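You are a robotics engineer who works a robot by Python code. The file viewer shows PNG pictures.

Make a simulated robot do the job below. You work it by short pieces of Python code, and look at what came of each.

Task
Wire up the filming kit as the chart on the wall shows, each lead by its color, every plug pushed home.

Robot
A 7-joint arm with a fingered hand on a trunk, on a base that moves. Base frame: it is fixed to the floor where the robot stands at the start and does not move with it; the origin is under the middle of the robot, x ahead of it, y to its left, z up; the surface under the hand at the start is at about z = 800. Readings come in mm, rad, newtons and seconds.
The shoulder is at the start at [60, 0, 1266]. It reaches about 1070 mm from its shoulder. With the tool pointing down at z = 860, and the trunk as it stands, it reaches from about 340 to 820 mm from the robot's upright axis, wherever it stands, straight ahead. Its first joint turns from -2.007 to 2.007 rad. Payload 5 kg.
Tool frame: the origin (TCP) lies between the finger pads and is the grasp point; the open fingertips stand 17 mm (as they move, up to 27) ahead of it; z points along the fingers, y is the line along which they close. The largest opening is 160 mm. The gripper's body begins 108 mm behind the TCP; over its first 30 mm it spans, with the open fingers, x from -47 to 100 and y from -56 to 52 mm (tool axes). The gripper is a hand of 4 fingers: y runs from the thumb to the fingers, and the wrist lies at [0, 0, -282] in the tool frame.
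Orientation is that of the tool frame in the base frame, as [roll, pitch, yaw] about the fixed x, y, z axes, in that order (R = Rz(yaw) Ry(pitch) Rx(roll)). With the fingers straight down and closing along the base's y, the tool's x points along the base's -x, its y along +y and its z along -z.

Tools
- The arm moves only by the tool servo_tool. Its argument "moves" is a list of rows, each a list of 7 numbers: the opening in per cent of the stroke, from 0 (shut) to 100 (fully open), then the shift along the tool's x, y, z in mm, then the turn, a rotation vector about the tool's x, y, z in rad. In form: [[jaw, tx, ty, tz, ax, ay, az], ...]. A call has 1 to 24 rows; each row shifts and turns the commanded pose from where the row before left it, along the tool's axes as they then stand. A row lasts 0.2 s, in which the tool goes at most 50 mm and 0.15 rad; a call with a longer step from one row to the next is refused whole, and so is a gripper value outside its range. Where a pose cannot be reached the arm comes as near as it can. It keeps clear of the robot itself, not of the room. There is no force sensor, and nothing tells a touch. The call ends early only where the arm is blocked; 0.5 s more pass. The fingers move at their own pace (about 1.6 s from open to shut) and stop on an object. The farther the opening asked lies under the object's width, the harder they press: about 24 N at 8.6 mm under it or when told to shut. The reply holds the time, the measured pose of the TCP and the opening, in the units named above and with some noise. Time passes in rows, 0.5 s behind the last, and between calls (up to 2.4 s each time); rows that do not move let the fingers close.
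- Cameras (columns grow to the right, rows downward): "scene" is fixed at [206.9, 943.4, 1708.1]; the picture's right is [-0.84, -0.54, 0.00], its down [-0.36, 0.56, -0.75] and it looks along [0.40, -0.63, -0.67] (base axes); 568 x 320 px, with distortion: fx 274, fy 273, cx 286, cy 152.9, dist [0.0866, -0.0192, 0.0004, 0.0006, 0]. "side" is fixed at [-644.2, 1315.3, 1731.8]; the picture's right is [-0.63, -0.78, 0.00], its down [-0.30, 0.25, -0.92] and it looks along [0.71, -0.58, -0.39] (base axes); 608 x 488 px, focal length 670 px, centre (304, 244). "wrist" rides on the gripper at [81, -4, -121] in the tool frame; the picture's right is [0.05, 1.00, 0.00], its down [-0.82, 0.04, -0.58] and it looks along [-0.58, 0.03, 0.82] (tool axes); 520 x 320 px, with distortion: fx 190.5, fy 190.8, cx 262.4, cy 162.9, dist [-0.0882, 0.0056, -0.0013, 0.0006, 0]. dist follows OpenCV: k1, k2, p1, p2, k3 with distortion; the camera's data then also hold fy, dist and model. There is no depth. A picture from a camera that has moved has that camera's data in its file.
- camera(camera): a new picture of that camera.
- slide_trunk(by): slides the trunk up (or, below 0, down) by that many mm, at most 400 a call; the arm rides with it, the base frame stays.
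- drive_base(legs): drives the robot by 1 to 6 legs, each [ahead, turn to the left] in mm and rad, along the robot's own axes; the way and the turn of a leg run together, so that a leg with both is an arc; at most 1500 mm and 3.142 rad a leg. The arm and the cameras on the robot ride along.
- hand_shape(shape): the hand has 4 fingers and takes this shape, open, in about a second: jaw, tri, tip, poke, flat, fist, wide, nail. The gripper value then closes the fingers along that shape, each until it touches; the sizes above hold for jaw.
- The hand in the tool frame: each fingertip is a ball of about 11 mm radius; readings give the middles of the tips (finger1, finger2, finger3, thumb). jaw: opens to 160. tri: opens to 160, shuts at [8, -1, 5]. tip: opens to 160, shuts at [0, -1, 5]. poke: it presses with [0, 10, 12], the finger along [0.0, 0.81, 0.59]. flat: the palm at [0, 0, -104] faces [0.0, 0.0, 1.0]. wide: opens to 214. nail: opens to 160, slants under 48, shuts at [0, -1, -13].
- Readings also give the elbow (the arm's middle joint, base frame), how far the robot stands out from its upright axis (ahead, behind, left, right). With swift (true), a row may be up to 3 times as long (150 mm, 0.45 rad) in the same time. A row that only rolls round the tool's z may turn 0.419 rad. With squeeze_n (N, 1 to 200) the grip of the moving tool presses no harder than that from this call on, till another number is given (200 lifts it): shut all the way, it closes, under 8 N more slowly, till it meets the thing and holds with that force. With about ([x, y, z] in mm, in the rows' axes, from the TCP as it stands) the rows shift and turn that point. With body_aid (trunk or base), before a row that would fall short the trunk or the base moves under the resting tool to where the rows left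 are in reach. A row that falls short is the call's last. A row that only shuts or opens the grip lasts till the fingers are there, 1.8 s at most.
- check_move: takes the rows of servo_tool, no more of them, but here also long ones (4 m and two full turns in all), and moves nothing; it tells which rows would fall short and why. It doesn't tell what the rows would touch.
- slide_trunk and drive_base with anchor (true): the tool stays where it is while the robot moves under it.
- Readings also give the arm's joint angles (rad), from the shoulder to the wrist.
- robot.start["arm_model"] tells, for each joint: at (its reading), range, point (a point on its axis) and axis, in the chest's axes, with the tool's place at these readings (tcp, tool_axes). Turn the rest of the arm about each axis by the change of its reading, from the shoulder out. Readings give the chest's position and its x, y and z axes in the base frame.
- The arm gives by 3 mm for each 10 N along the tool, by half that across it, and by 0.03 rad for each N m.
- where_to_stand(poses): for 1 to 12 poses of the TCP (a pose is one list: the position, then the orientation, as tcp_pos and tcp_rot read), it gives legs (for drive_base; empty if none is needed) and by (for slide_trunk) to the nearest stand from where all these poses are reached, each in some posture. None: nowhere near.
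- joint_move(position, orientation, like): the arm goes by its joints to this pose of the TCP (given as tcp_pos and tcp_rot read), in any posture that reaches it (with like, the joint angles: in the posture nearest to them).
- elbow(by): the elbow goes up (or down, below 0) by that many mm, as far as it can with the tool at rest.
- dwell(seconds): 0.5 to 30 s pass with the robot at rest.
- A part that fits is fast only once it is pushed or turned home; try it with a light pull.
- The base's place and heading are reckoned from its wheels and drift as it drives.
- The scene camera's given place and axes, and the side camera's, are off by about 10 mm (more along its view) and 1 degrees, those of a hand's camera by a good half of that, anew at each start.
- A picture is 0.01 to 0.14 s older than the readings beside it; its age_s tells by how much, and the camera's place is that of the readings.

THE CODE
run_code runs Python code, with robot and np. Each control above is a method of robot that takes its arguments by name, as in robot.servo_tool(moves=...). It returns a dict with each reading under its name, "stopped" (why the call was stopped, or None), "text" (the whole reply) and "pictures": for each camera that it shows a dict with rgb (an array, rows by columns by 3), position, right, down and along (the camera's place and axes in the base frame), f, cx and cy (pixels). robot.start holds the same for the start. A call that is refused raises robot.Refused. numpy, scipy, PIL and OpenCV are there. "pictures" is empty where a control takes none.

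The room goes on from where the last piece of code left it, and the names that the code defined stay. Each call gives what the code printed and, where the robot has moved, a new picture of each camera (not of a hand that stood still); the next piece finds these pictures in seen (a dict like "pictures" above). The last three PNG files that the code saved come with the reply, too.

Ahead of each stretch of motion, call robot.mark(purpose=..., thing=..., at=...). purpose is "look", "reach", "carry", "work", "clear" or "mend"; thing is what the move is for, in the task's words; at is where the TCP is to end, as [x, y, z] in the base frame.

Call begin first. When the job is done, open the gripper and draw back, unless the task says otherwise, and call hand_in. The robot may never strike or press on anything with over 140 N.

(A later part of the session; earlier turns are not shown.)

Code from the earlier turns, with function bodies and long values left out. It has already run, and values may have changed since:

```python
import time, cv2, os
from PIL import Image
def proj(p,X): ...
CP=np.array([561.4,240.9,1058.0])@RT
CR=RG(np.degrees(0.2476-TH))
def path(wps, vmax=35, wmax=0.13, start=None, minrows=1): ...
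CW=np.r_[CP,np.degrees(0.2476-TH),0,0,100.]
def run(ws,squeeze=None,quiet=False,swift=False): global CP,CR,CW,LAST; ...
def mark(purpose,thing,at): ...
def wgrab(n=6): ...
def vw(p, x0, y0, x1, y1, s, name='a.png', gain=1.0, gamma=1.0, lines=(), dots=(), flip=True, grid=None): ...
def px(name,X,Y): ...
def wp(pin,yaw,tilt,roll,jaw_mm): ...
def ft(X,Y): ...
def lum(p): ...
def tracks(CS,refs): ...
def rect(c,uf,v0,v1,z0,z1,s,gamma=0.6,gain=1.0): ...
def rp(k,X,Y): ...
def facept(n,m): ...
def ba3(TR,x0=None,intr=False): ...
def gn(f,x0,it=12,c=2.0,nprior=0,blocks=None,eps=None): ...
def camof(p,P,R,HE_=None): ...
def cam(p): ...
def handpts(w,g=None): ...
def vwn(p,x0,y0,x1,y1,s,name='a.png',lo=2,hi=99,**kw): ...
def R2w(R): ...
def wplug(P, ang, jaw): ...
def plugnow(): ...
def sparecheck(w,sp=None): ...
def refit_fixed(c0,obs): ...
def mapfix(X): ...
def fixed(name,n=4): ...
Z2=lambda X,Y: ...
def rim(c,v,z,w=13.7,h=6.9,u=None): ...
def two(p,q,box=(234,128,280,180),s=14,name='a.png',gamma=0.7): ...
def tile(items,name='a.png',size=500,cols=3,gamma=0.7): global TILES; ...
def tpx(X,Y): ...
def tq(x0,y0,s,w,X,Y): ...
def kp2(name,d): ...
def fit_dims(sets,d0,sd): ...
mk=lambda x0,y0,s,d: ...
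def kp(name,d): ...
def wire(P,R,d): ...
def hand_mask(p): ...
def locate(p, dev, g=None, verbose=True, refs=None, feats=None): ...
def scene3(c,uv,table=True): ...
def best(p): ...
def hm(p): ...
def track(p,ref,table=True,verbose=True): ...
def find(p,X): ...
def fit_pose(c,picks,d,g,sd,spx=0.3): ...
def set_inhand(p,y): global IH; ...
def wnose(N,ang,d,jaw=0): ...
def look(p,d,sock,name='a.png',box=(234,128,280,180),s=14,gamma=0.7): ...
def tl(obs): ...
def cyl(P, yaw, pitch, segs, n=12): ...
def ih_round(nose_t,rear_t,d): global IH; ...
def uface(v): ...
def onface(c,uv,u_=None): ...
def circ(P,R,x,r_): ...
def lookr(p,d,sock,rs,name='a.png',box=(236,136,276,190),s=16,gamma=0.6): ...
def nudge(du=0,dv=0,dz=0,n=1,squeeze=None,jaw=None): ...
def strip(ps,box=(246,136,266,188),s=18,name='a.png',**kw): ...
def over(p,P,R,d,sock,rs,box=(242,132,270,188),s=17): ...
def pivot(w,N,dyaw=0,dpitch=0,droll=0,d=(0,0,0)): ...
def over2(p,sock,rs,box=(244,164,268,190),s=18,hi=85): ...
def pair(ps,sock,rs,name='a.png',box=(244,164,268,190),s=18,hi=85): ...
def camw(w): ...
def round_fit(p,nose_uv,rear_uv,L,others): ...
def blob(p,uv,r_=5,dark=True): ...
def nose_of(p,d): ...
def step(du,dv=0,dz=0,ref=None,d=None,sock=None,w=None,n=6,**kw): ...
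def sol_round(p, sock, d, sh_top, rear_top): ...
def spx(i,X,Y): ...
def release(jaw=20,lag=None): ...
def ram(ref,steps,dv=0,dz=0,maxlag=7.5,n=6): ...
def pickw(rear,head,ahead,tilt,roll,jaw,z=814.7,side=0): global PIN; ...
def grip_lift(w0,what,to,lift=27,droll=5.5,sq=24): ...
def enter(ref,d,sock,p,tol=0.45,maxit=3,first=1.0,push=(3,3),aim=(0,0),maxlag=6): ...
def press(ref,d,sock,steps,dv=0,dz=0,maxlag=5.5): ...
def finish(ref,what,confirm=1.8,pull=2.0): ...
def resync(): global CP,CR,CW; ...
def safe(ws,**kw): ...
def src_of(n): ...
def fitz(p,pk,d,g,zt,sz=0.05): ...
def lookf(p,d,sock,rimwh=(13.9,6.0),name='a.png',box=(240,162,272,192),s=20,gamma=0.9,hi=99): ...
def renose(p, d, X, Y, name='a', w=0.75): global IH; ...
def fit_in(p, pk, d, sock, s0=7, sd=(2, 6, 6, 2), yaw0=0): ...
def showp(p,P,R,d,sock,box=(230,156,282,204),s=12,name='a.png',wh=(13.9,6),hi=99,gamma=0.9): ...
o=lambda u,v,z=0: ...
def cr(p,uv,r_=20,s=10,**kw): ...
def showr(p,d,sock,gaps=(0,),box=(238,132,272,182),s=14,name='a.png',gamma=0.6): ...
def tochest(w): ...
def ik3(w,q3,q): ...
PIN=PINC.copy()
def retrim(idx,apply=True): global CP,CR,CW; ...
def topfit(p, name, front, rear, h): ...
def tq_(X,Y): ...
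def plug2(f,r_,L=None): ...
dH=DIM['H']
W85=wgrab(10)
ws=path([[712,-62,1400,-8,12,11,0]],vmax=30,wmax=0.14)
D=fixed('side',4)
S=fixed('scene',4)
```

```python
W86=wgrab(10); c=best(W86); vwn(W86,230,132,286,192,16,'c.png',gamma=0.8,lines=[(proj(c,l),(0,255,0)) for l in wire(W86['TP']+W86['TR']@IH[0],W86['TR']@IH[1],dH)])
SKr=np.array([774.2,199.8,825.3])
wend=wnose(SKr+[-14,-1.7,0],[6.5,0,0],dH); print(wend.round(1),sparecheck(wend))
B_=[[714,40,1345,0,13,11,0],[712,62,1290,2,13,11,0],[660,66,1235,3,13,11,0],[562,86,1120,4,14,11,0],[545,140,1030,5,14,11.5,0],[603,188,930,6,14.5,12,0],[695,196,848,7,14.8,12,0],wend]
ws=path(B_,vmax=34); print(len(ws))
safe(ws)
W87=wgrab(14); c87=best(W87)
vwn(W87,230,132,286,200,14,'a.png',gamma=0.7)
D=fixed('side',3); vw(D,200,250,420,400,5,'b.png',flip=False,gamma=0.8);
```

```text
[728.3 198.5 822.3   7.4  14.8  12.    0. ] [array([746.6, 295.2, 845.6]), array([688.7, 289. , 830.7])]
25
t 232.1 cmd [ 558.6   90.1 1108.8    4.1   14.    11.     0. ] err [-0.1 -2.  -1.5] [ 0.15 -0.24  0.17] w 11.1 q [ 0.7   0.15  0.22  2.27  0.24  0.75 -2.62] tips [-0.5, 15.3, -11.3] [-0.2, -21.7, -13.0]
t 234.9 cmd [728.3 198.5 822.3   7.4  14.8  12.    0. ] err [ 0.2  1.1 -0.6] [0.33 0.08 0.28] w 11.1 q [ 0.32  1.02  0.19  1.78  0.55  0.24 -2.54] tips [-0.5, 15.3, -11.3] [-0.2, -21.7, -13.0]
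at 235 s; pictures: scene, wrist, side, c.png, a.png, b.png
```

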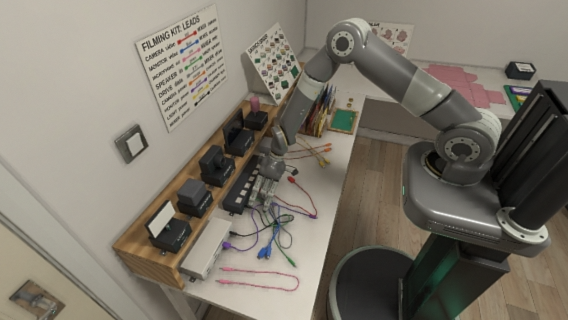

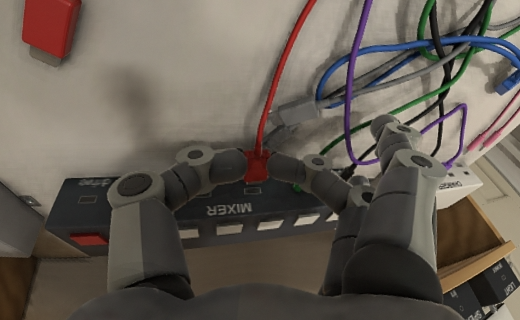

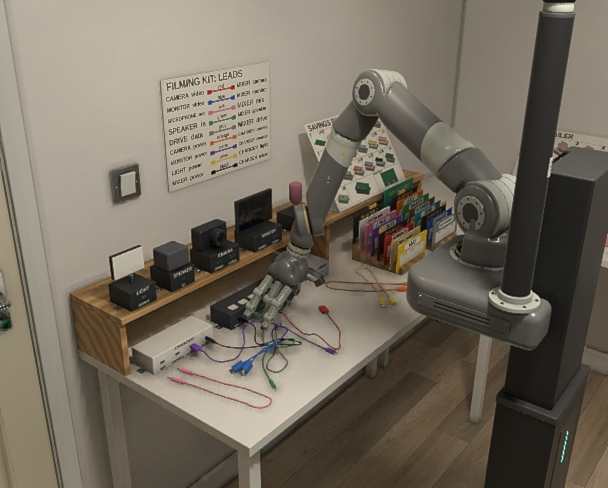

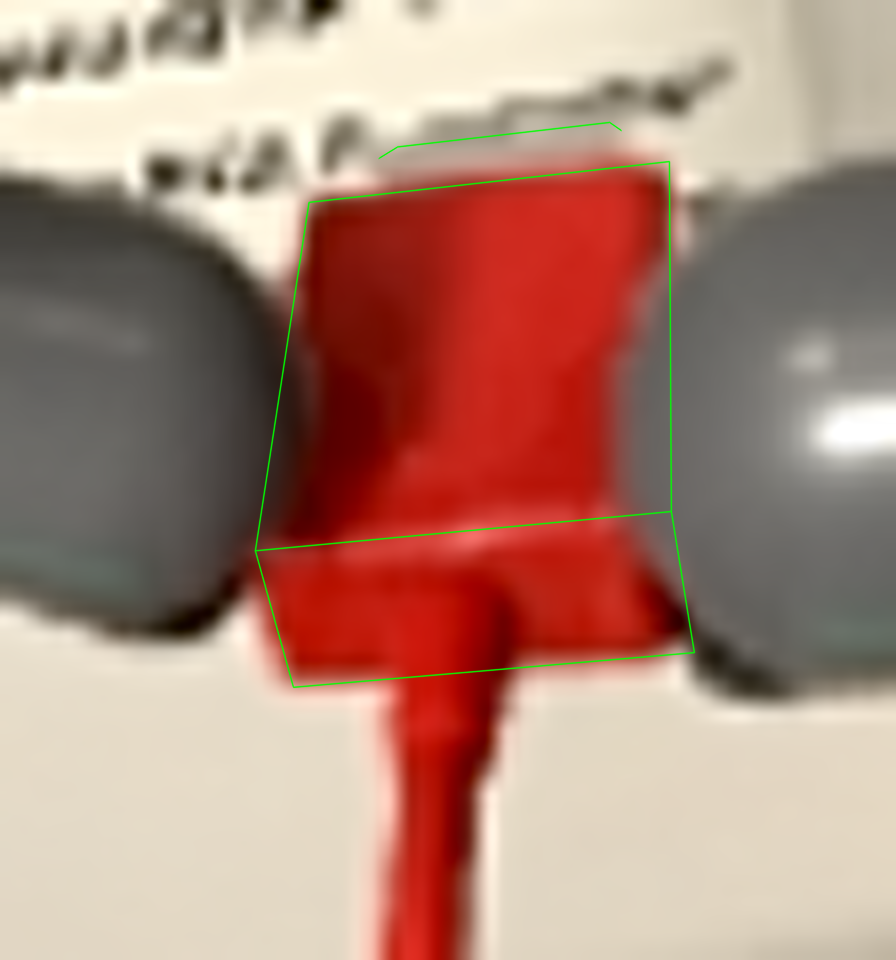

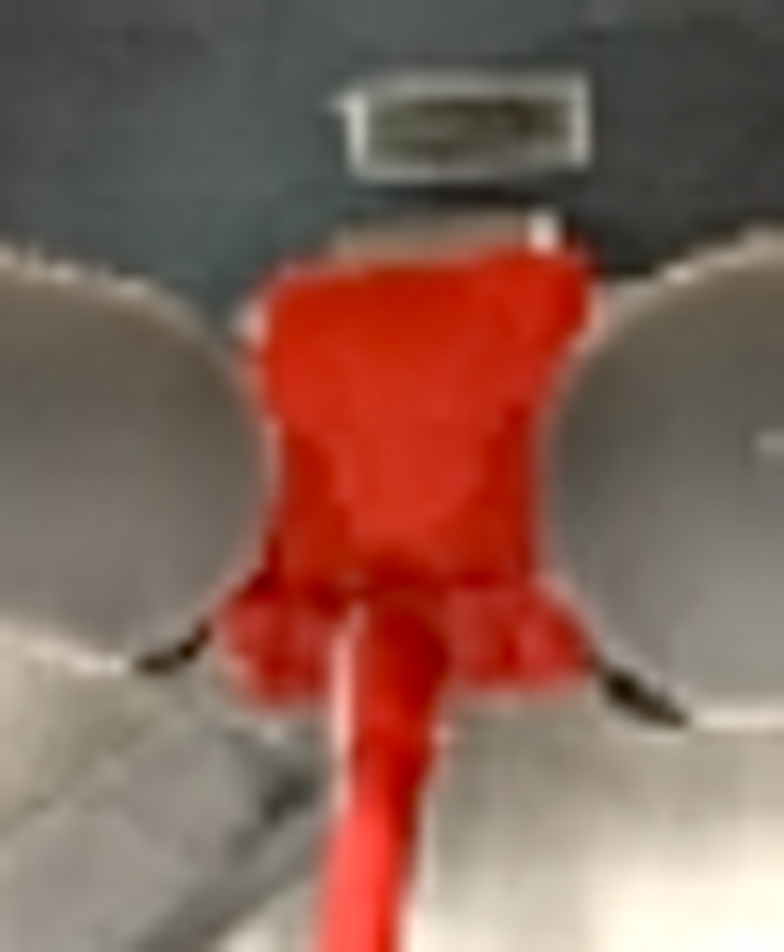

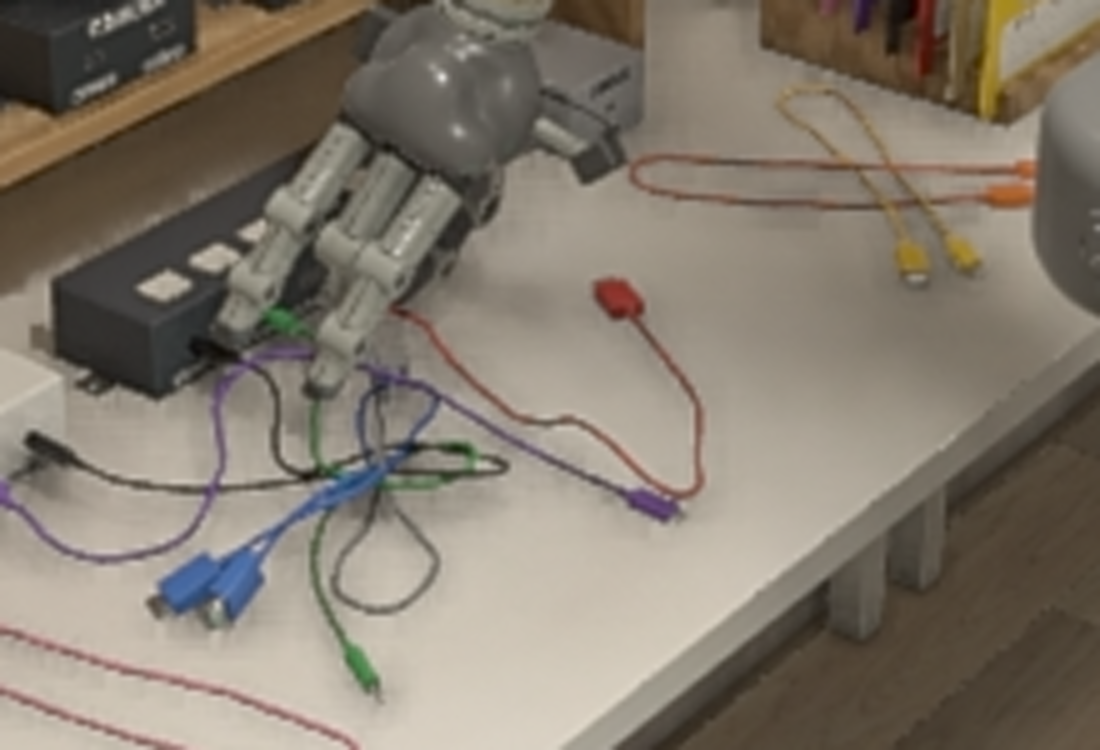

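```python
def rimfit(p,uv0,w,h,uf,bright=True,r_=None,verbose=True,t=0.9):
    # best centre of a thin bright rim (w x h, centre line) on the face u=uf
    c=best(p); X0_=onface(c,uv0,uf); img=p['img'].mean(2).astype(np.float32)
    s=np.linspace(-0.4,0.4,9)
    def score(dv,dz,w=w,h=h):
        def ring(w,h):
            pts=np.r_[[[a*w,h/2] for a in s],[[a*w,-h/2] for a in s],[[w/2,a*h] for a in s[1:-1]],[[-w/2,a*h] for a in s[1:-1]]]
            X=X0_+np.c_[np.zeros(len(pts)),pts[:,0]+dv,pts[:,1]+dz]; uv=proj(c,X).astype(np.float32)
            return cv2.remap(img,uv[None,:,0],uv[None,:,1],cv2.INTER_CUBIC).mean()
        return (ring(w,h)-0.5*ring(w+2.4,h+3)-0.5*ring(w-2.4,h-3))*(1 if bright else -1)
    from scipy.optimize import minimize
    g=max(((score(a,b),a,b) for a in np.arange(-1.5,1.6,0.3) for b in np.arange(-1.5,1.6,0.3)))
    o=minimize(lambda y:-score(*y),[g[1],g[2],w,h],method='Nelder-Mead',options=dict(initial_simplex=np.r_[g[1],g[2],w,h]+np.r_[np.zeros((1,4)),0.3*np.eye(4)]))
    X=X0_+[0,o.x[0],o.x[1]]
    if verbose: print('socket',X.round(2),'size',o.x[2:].round(2),'score',round(-o.fun,1))
    return X
def atz(p,X,z):
    c=best(p); d=X-c['position']; return c['position']+d*(z-c['position'][2])/d[2]
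X=rimfit(W87,px('a',469,124),15.8,6.2,774.8); print(atz(W87,X,825.15))
lookf(W87,dH,X,rimwh=(15.8,6.2),box=(238,166,274,200),s=18,gamma=0.7)
```

```text
socket [774.69 199.27 825.26] size [15.91  6.52] score 22.1
[774.866 199.316 825.15 ]
at 235 s; pictures: a.png
```

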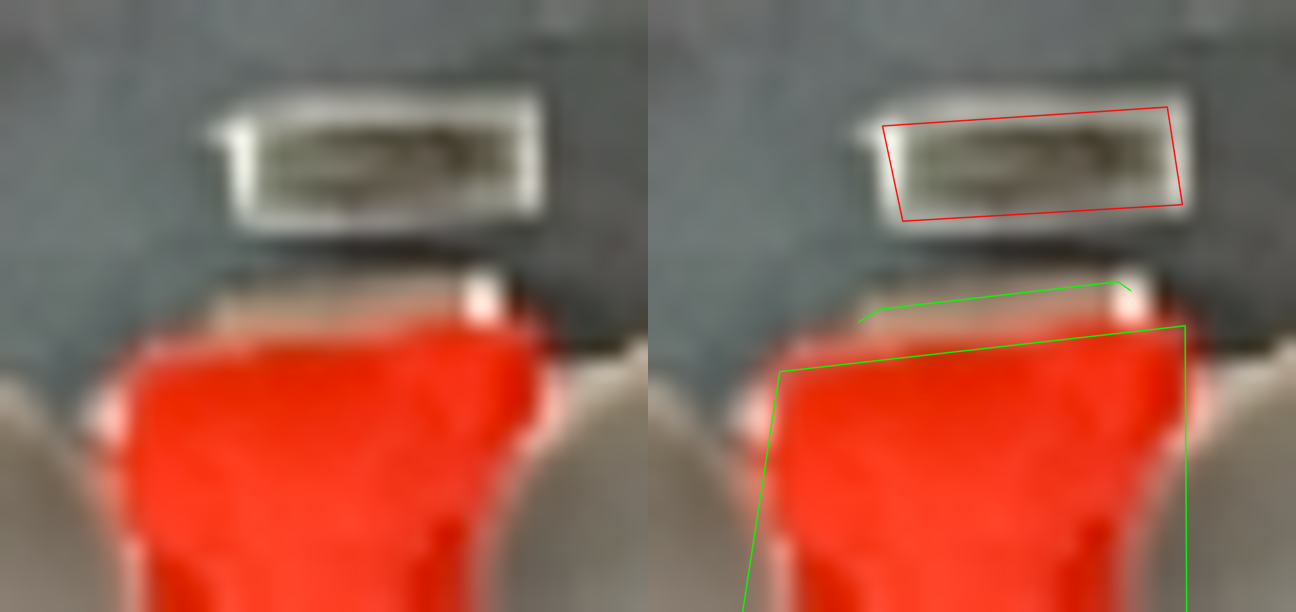

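```python
sock=np.array([774.8,199.3,825.2]); ref=W87; d=dH; PS=[]
renose(W87,d,352,287)
mark('work','red plug into MIXER camera',CW+[24,0,0,0,0,0,0])
e=nose_of(W87,d)-(W87['TP']-W87['CP'])*0.5-(sock+[-2.8,-0.4,0]); print(e)
p1=step(0,ref=ref,d=d,sock=sock,w=[CW-np.r_[e*[0.55,1,1],0,0,0,0],CW-np.r_[e,0,0,0,0]],n=14)
lookf(p1,d,sock,rimwh=(15.8,6.3),box=(238,166,274,200),s=18,gamma=0.7)
```

```text
renose [-0.57  0.13] [-0.11 -0.03 -0.1 ]
[-11.639  -0.605   0.338]
lag [ 0.52  0.03 -1.03] rot [ 0.18 -0.12  0.08] nose-sock [-2.35 -0.71 -0.78] w 11.1 [-0.5, 15.3, -11.3] [-0.2, -21.7, -13.0]
at 236 s; pictures: scene, wrist, side, a.png
```

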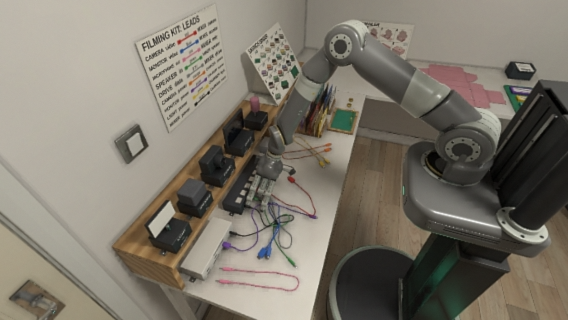

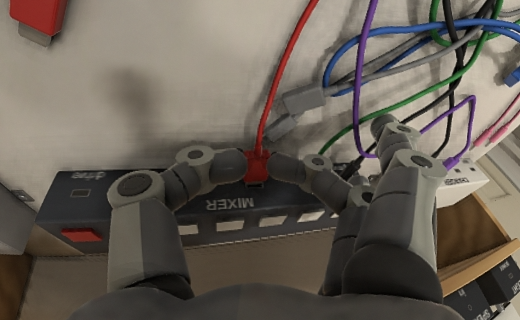

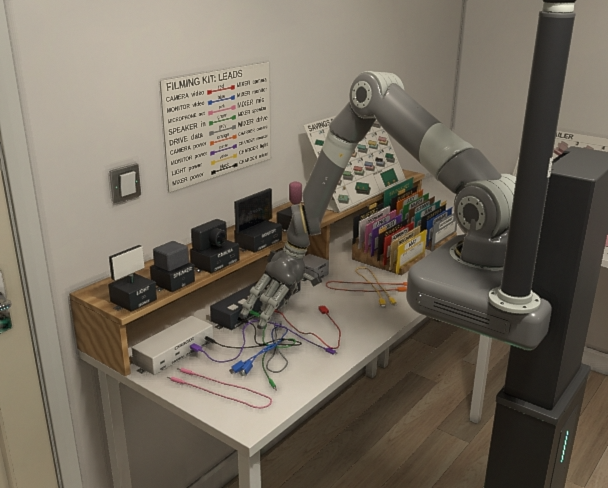

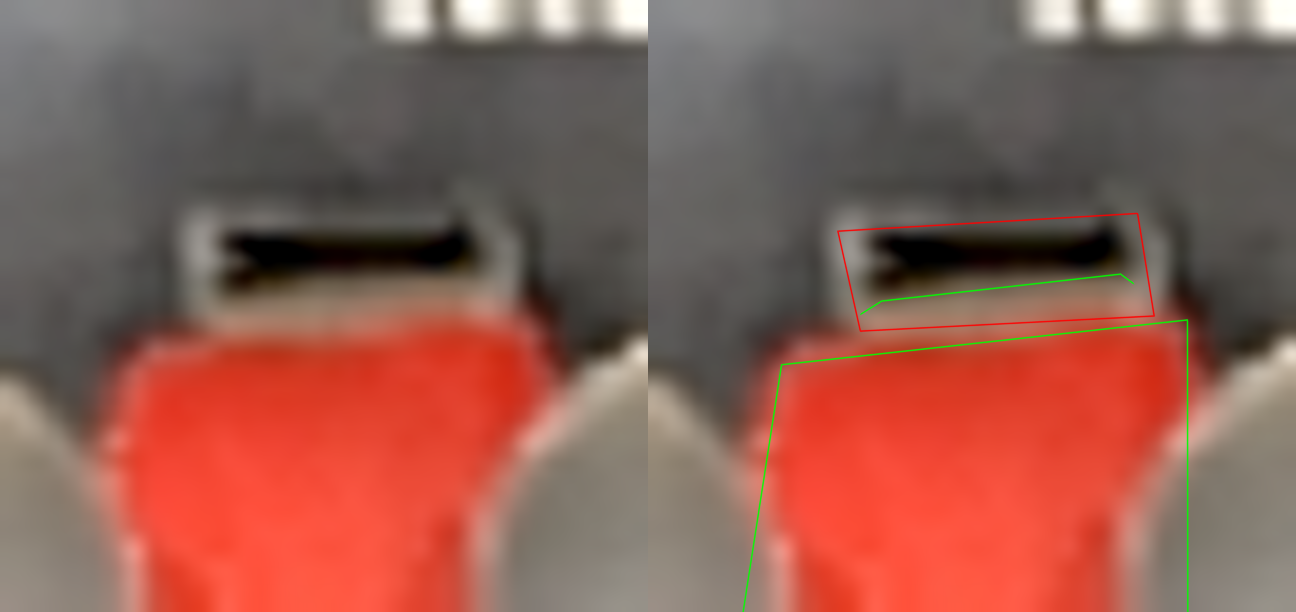

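```python
w0=CW.copy()
p2=step(0,ref=ref,d=d,sock=sock,w=[o(0.8,0.55,0.55),o(3.0,0.7,0.55)],n=10)
p3=step(3.0,0.2,0,ref,d,sock,n=12)
strip([p1,p2,p3],box=(240,140,274,196),s=14,gamma=0.7,hi=99)
```

```text
lag [-0.35 -0.51 -0.5 ] rot [ 0.16 -0.    0.05] nose-sock [-0.22 -0.56  0.23] w 11.0 [-0.5, 15.3, -11.3] [0.1, -19.2, -12.1]
lag [-1.41 -0.75 -0.99] rot [ 0.12 -0.02 -0.05] nose-sock [ 1.73 -0.66 -0.25] w 10.9 [-0.5, 15.3, -11.3] [0.0, -20.6, -14.1]
at 237 s; pictures: scene, wrist, side, a.png
```

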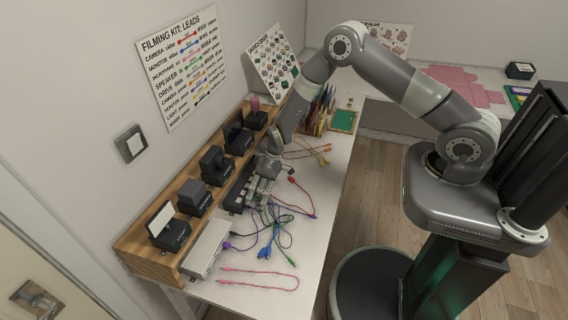

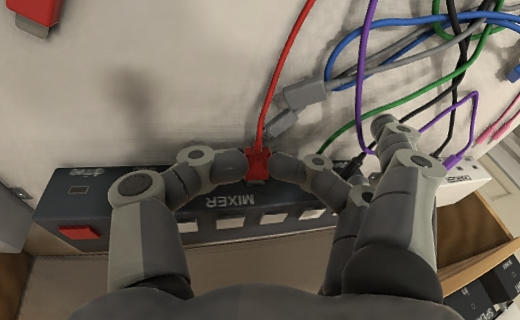

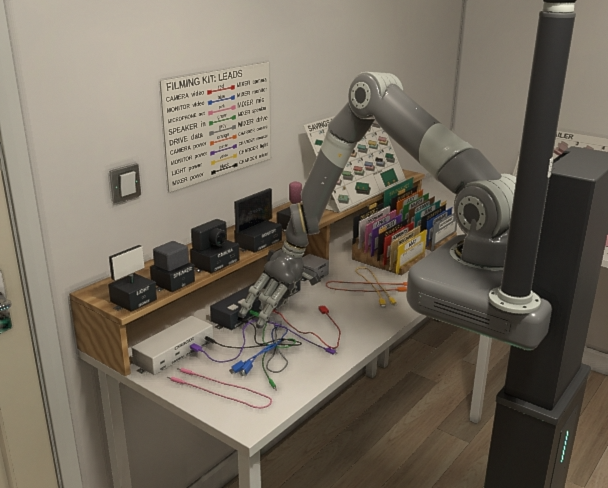

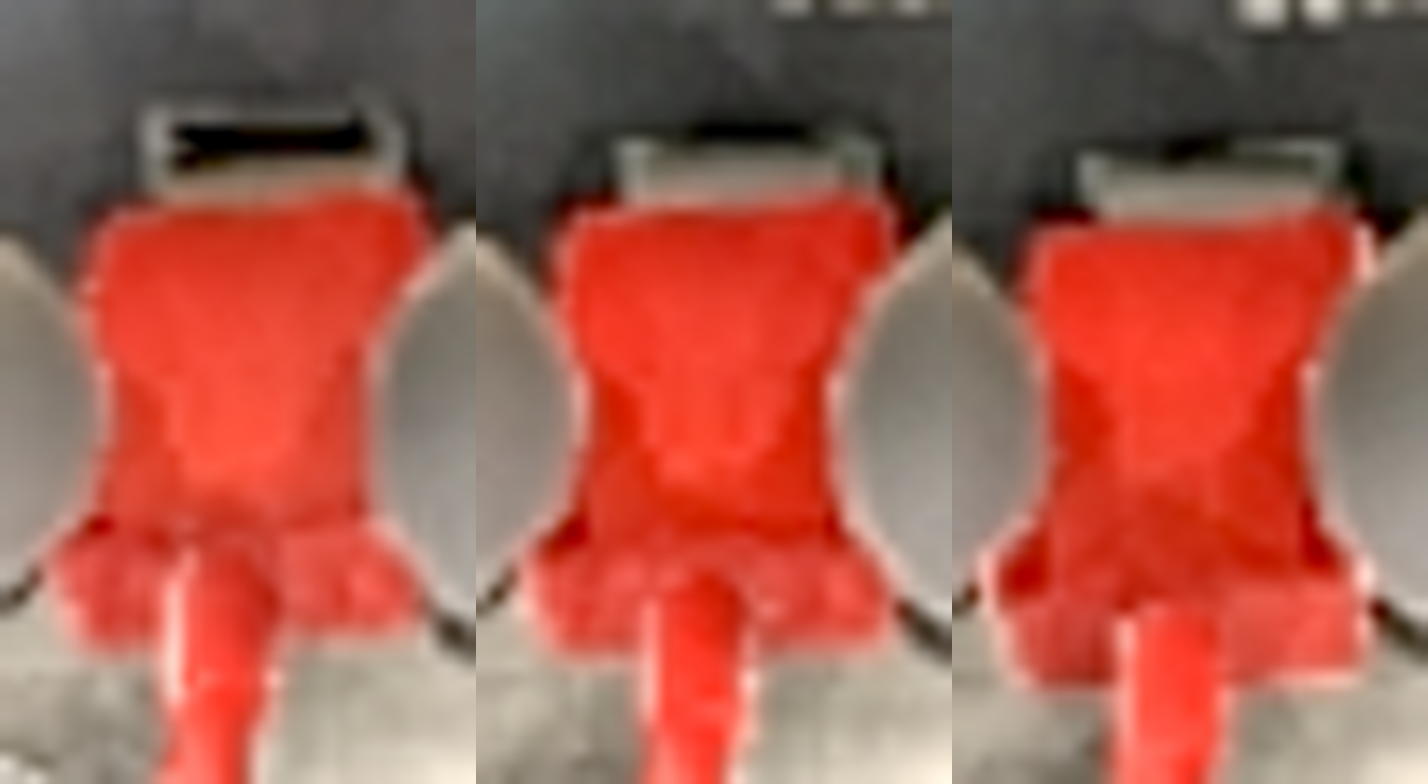

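```python
ims=[]
for p in (p1,p2,p3):
    c=best(p); box=(242,168,270,192)
    ims.append(np.vstack([vwn(p,*box,16,None,gamma=0.7,lo=1,hi=99),vwn(p,*box,16,None,gamma=0.7,lo=1,hi=99,lines=[(rim(c,sock[1],sock[2],15.8,6.3,u=sock[0]),(255,0,0))])]))
Image.fromarray(np.hstack(ims)).save('a.png')
vwn(p3,232,134,282,192,16,'b.png',gamma=0.7);
for p in (p1,p2,p3): print(np.round(p['img'][174:190,253:258].mean(2)[::-1].mean(1)).astype(int))
```

```text
[16 19 20  7  5 18 30 36 34 29 29 31 32 34 35 37]
[17 15 12  8 17 28 36 39 37 30 29 31 32 34 36 37]
[19 19 18 14 13 16 28 39 41 41 33 32 34 36 36 38]
at 237 s; pictures: a.png, b.png
```

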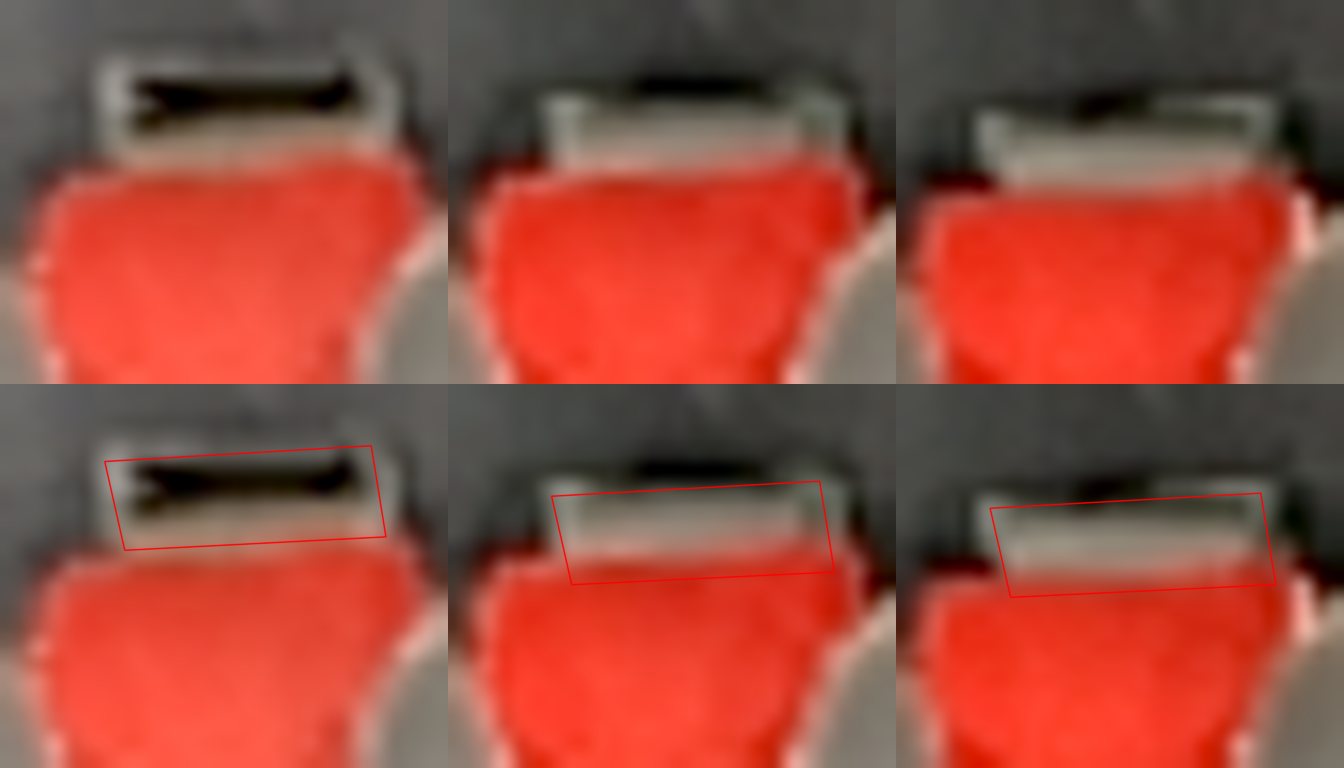

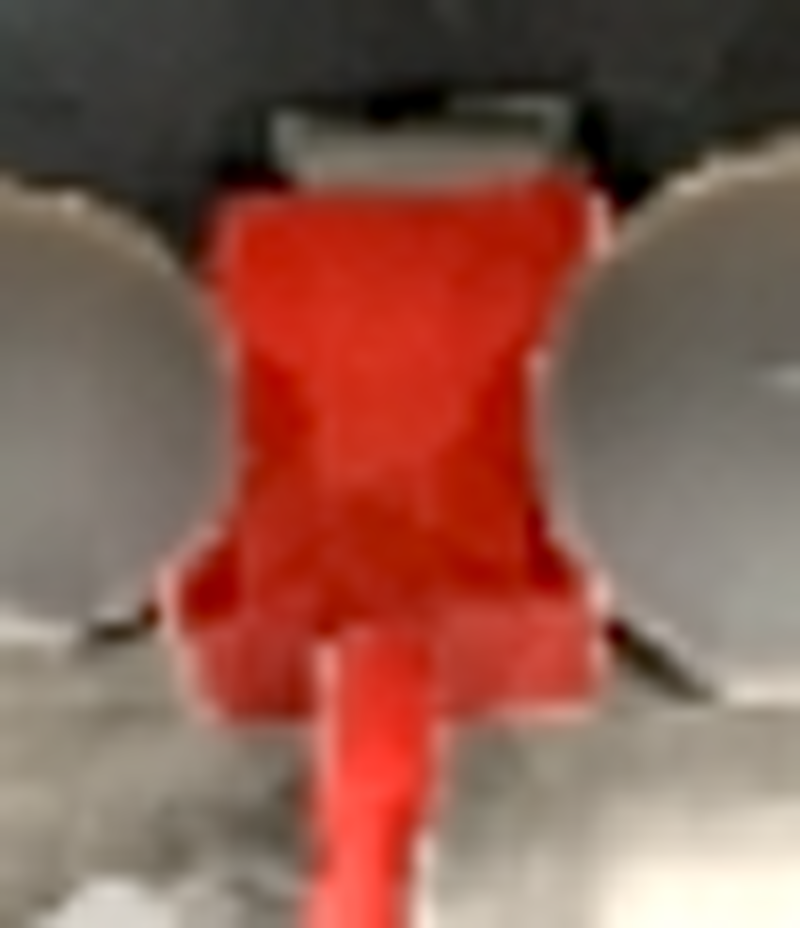

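```python
pk={k:px('b',*v) for k,v in dict(flt=(220,207),frt=(598,180),rlt=(166,616),rrt=(606,588),rlb=(203,722),rrb=(604,706)).items()}
P3,R3=fit_in(p3,pk,d,sock,s0=9,yaw0=6)
for zt in (-2,0,2,4):
    y=fitz(p3,pk,d,np.r_[P3,6,0,0],zt); print('   nose-sock',(nose_of(p3,d)-sock).round(2),y[3:].round(1),'axis at nails',(IH[0]-IH[1][:,0]*IH[0][0]/IH[1][0,0]).round(1))
c=best(p3); vwn(p3,232,134,282,192,16,'b.png',gamma=0.7,lines=[(proj(c,l),(0,255,0)) for l in wire(P3,R3,d)]+[(rim(c,sock[1],sock[2],15.8,6.3,u=sock[0]),(255,255,0))]);
```

```text
gap 7.9 yaw 5.3 pitch 7.2 roll 2.4 [0.22 0.12 0.77] cost 7.9 rear [738.3 196.1 820.7]
IH [-18.87  -2.5   -1.99] hand ang [0.2 9.3 9. ] cost 10.4 fat 0.03
   nose-sock [-3.03 -0.67  3.27] [6.  5.4 3.1] axis at nails [ 0.  -2.4 -5.1]
IH [-20.53  -2.5    0.  ] hand ang [0.2 8.4 9.1] cost 7.0 fat 0.4
   nose-sock [-0.99 -0.12  1.96] [5.8 6.3 3.1] axis at nails [ 0.  -2.4 -3. ]
IH [-22.18  -2.5    2.  ] hand ang [0.1 7.4 9.2] cost 5.3 fat 0.78
   nose-sock [1.05 0.43 0.64] [5.6 7.3 3. ] axis at nails [ 0.  -2.4 -0.9]
IH [-23.83  -2.5    4.  ] hand ang [0.1 6.4 9.3] cost 5.2 fat 1.15
   nose-sock [ 3.08  0.98 -0.69] [5.4 8.2 2.9] axis at nails [ 0.  -2.4  1.3]
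at 237 s; pictures: b.png
```

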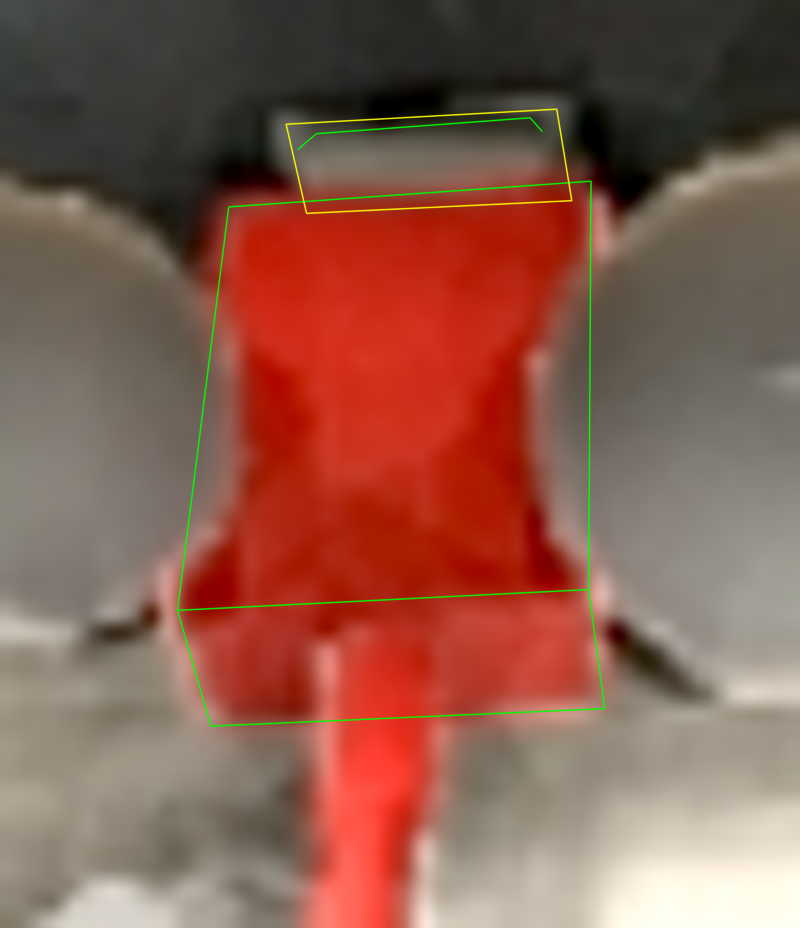

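```python
y=fitz(p3,pk,d,np.r_[P3,6,0,0],2.0)
w1=pivot(CW,sock+[1.4,0.5,0.9],0,-5,-1.5); print(w1.round(1),sparecheck(w1))
p4=step(0,ref=ref,d=d,sock=sock,w=[(CW+w1)/2,w1,w1,w1,w1+[1.2,0.2,0,0,0,0,0],w1+[2.4,0.3,0,0,0,0,0]],n=12,squeeze=24)
strip([p2,p3,p4],box=(240,138,274,194),s=14,gamma=0.7,hi=99)
```

```text
IH [-22.18  -2.5    2.  ] hand ang [0.1 7.4 9.2] cost 5.3 fat 0.78
[745.7 199.9 825.1   6.4   9.6  11.1   0. ] [array([766. , 296.6, 843.3]), array([706.8, 290.6, 834.6])]
lag [-3.48 -1.21 -0.97] rot [ 0.22  0.03 -0.16] nose-sock [1.44 0.23 0.52] w 10.0 [-0.4, 16.7, -10.2] [0.2, -20.0, -13.2]
at 239 s; pictures: scene, wrist, side, a.png
```

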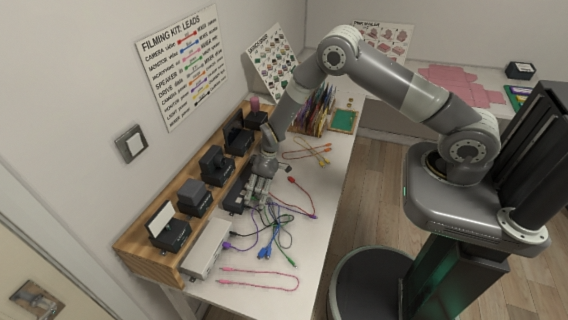

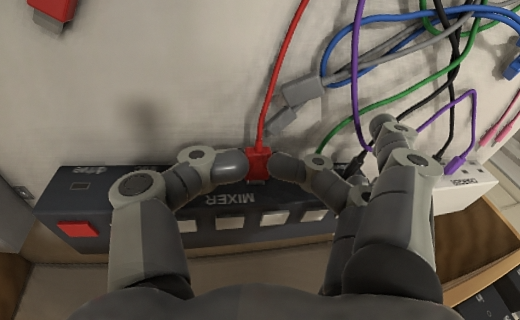

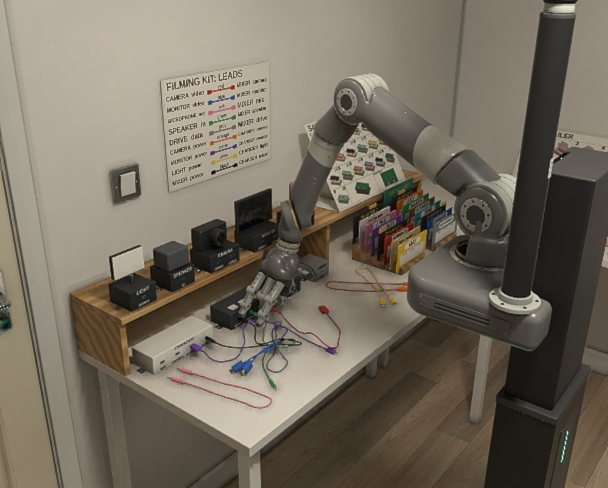

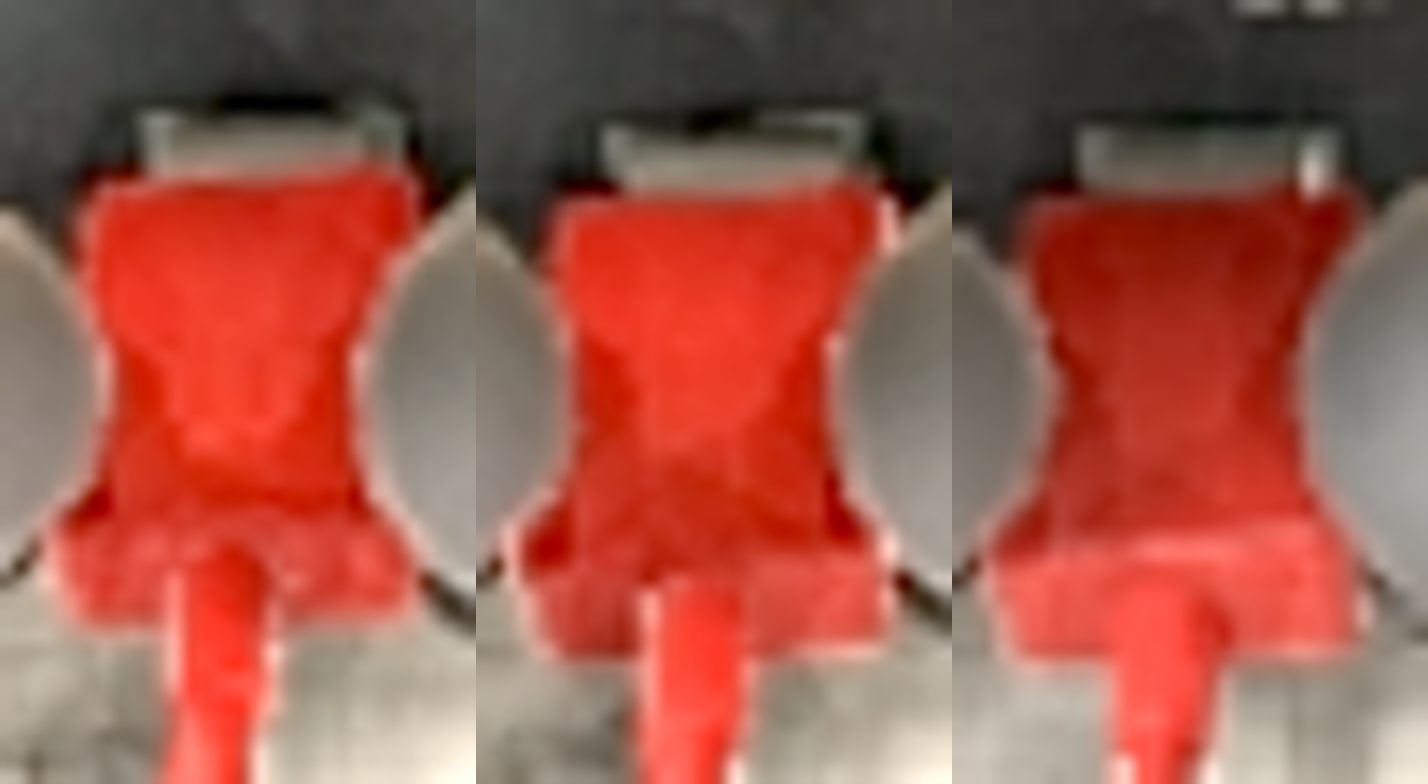

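```python
w1=pivot(CW,sock+[3.5,0,0],1.0,0,0,d=(1.5,-0.5,-0.3))
p5=step(0,ref=ref,d=d,sock=sock,w=[w1],n=12)
lag=p5['TP']-p5['CP']; w0=CW.copy()
p6=step(0,ref=ref,d=d,sock=sock,w=[o(lag[0]/2,lag[1]/2,lag[2]/4),o(lag[0]-1.4,lag[1],lag[2]/2)],n=12)
print(p6['TP']-p5['TP'])
strip([p4,p5,p6],box=(240,138,274,194),s=14,gamma=0.7,hi=99)
```

```text
lag [-4.16 -0.77 -0.71] rot [-0.24  0.03 -0.48] nose-sock [2.24 0.02 0.47] w 10.0 [-0.4, 16.7, -10.2] [0.2, -20.0, -13.2]
lag [ 1.08 -0.4  -0.11] rot [-0.2  -0.15 -0.1 ] nose-sock [ 1.91 -0.16  0.82] w 9.4 [-0.4, 16.7, -10.2] [0.2, -20.0, -13.2]
[-0.317 -0.396  0.249]
at 240 s; pictures: scene, wrist, side, a.png
```

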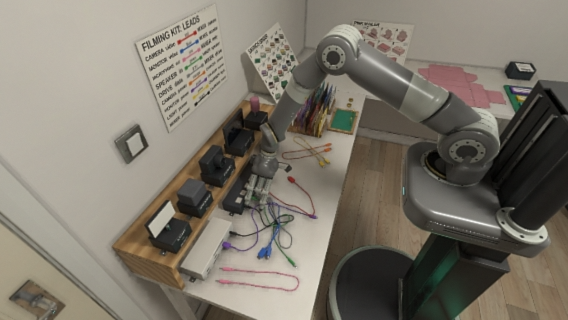

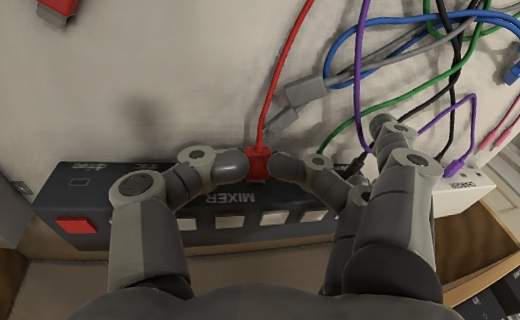

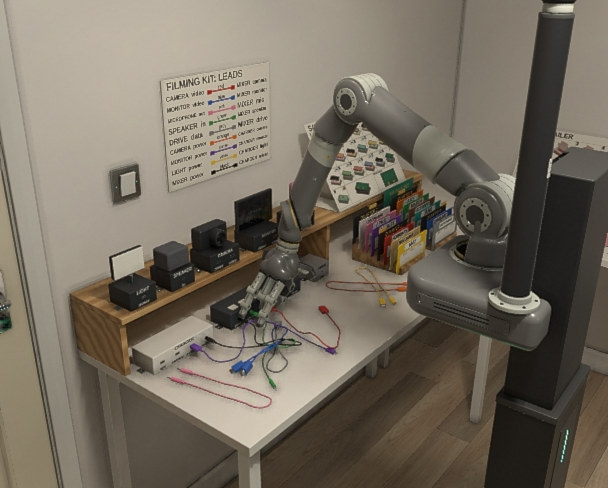

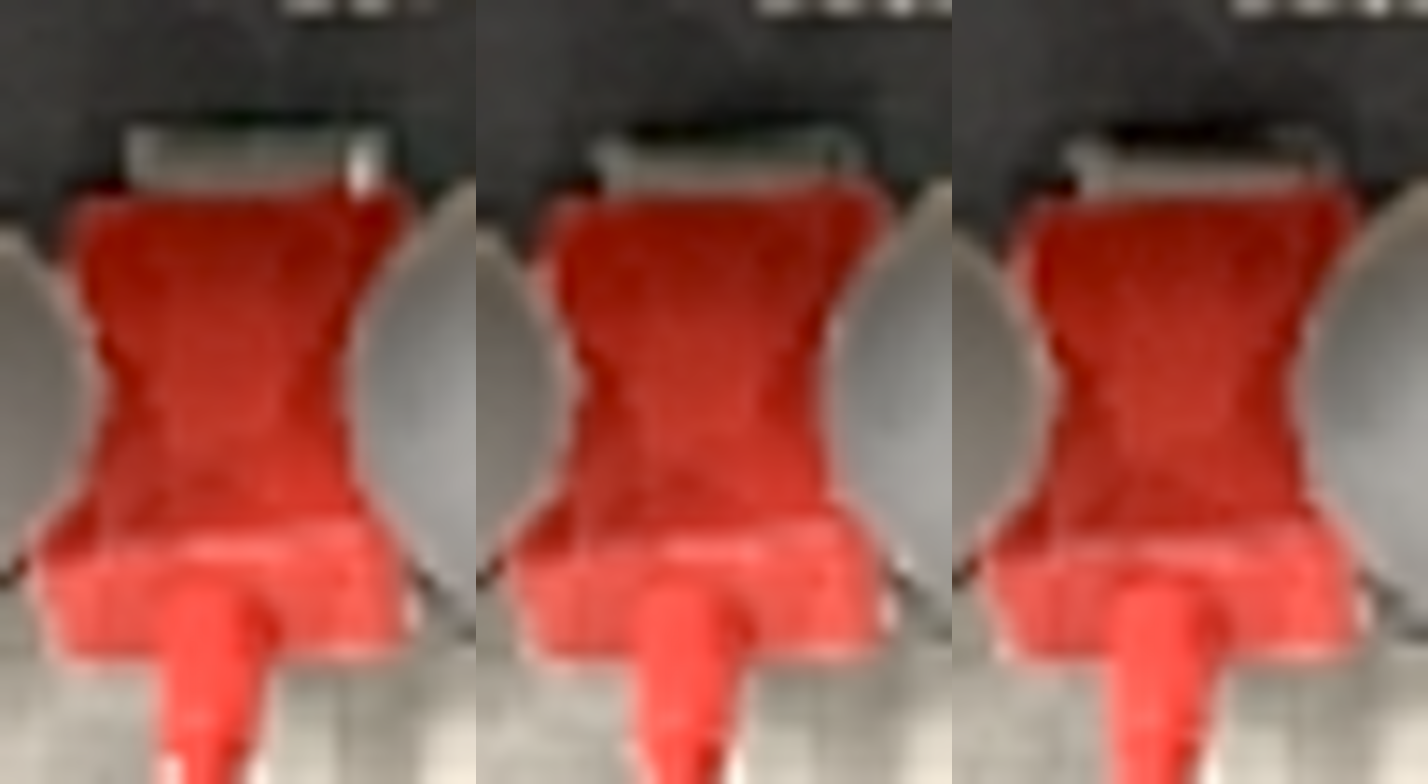

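```python
w0=CW+[0.8,-0.3,0,0,0,0,0]; w0[6]=21/1.6
p7=step(0,ref=ref,d=d,sock=sock,w=[w0],n=14)
print([ (p7['TP']+p7['TR']@t).round(1) for t in p7['tips']])
vwn(p7,232,134,282,192,16,'a.png',gamma=0.7);
```

```text
lag [ 0.78 -0.99 -1.32] rot [ 0.13 -0.05 -0.21] nose-sock [ 2.42 -1.12 -0.44] w 20.7 [0.6, 21.4, -10.5] [0.3, -24.6, -13.3]
[array([698.5, 311.5, 856.6]), array([740.9, 215.6, 837.4]), array([757.1, 318.6, 867.1]), array([746.4, 170.3, 831.2])]
at 242 s; pictures: scene, wrist, side, a.png
```

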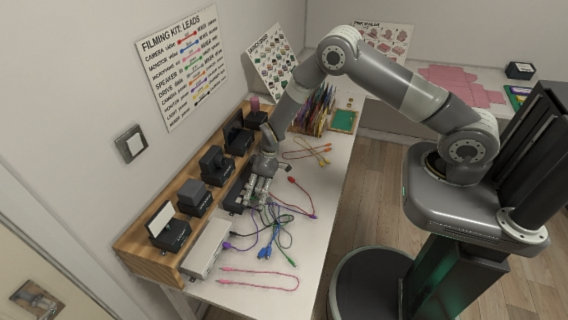

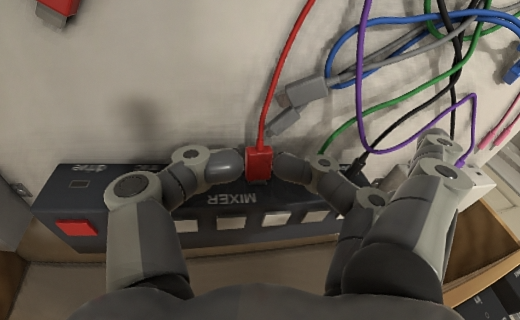

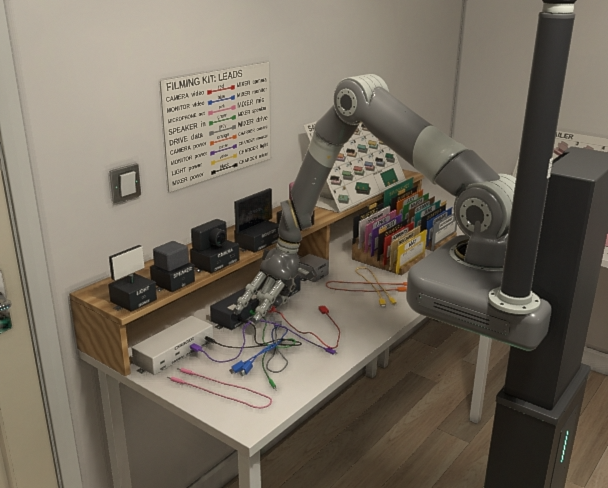

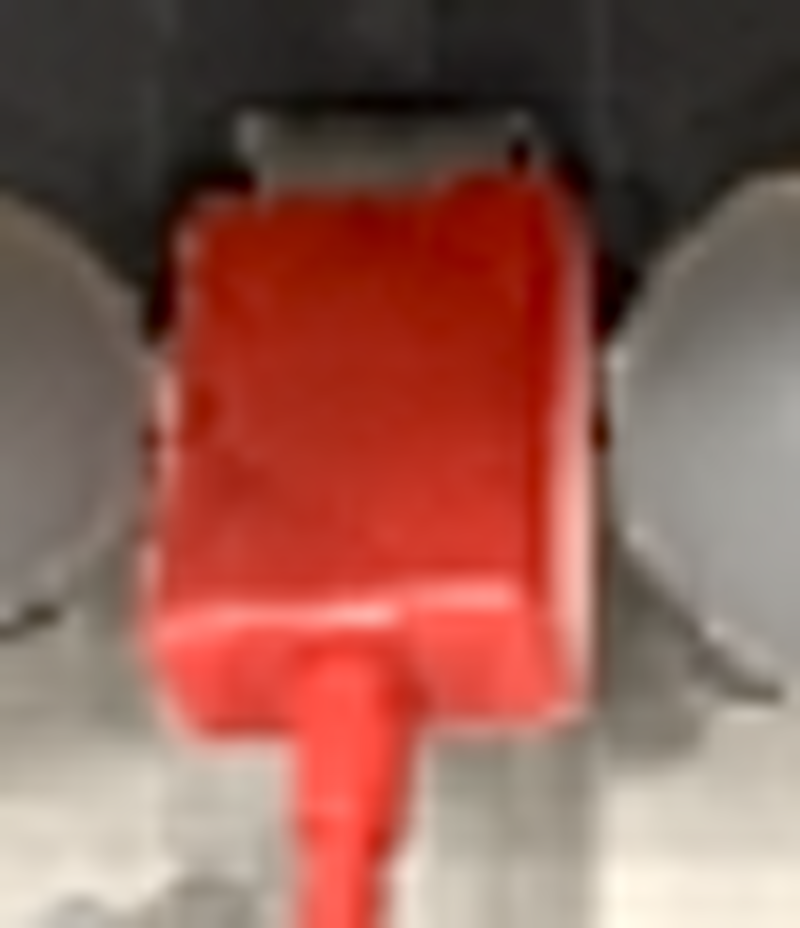

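```python
pk={k:px('a',*v) for k,v in dict(flt=(190,208),frt=(562,175),rlt=(143,622),rrt=(548,590),rlb=(185,742),rrb=(587,718)).items()}
P7,R7=fit_in(p7,pk,d,sock,s0=7.5,yaw0=6)
PINR=np.array([0,-2.6,-3.9])
def behind(P,R,d,sock,yaw,tilt,roll,jaw,back=10.8,sq=8,touch=2.6):
    global PIN
    PIN=PINR.copy(); ax=R[:,0]; rear=P-ax*d[0]; now=CP+CR@PIN; s0=(now-rear)@ax
    wa=wp(rear+ax*s0*0.3,*(CW[3:6]*0.7+0.3*np.array([yaw,tilt,roll])),jaw); wb=wp(rear-ax*back,yaw,tilt,roll,jaw); wc=wb.copy(); wc[6]=0
    run(path([wa,wb],vmax=7)+[wc],squeeze=sq,quiet=True)
    tgt=np.array([rear[0]-back+touch,sock[1],sock[2]]); n0=rear-ax*back
    ws=[wp(n0+(tgt-n0)*np.array([a,b,b]),yaw,tilt,roll,0) for a,b in ((0.7,0.15),(0.9,0.6),(1,1))]
    run(ws,quiet=True)
    return wb
def pinat(p): return (p['TP']+p['TR']@PINR).round(2)
behind(P7,R7,d,sock,3.5,10,11.5,21)
p8=wgrab(12); track(p8,ref); PS.append(p8); print(pinat(p8),[ (p8['TP']+p8['TR']@t).round(1) for t in p8['tips']])
showp(p8,sock-[7.3,0,0],np.eye(3),d,sock,wh=(15.8,6.3),gamma=0.7)
```

```text
gap 7.7 yaw 6.5 pitch 2.9 roll -0.8 [-0.06  0.18  0.18] cost 5.9 rear [738.3 195.1 823.5]
track [ 0.61 -0.87 -0.14] [-0.18  0.04 -0.21] sd [0.09 0.07 0.08] n 20 28 res 0.1
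[730.7  198.44 825.07] [array([696.5, 298.7, 833.3]), array([729.1, 205.3, 835.4]), array([756.2, 301.2, 844.8]), array([729.5, 185.8, 833.9])]
at 246 s; pictures: scene, wrist, side, a.png
```

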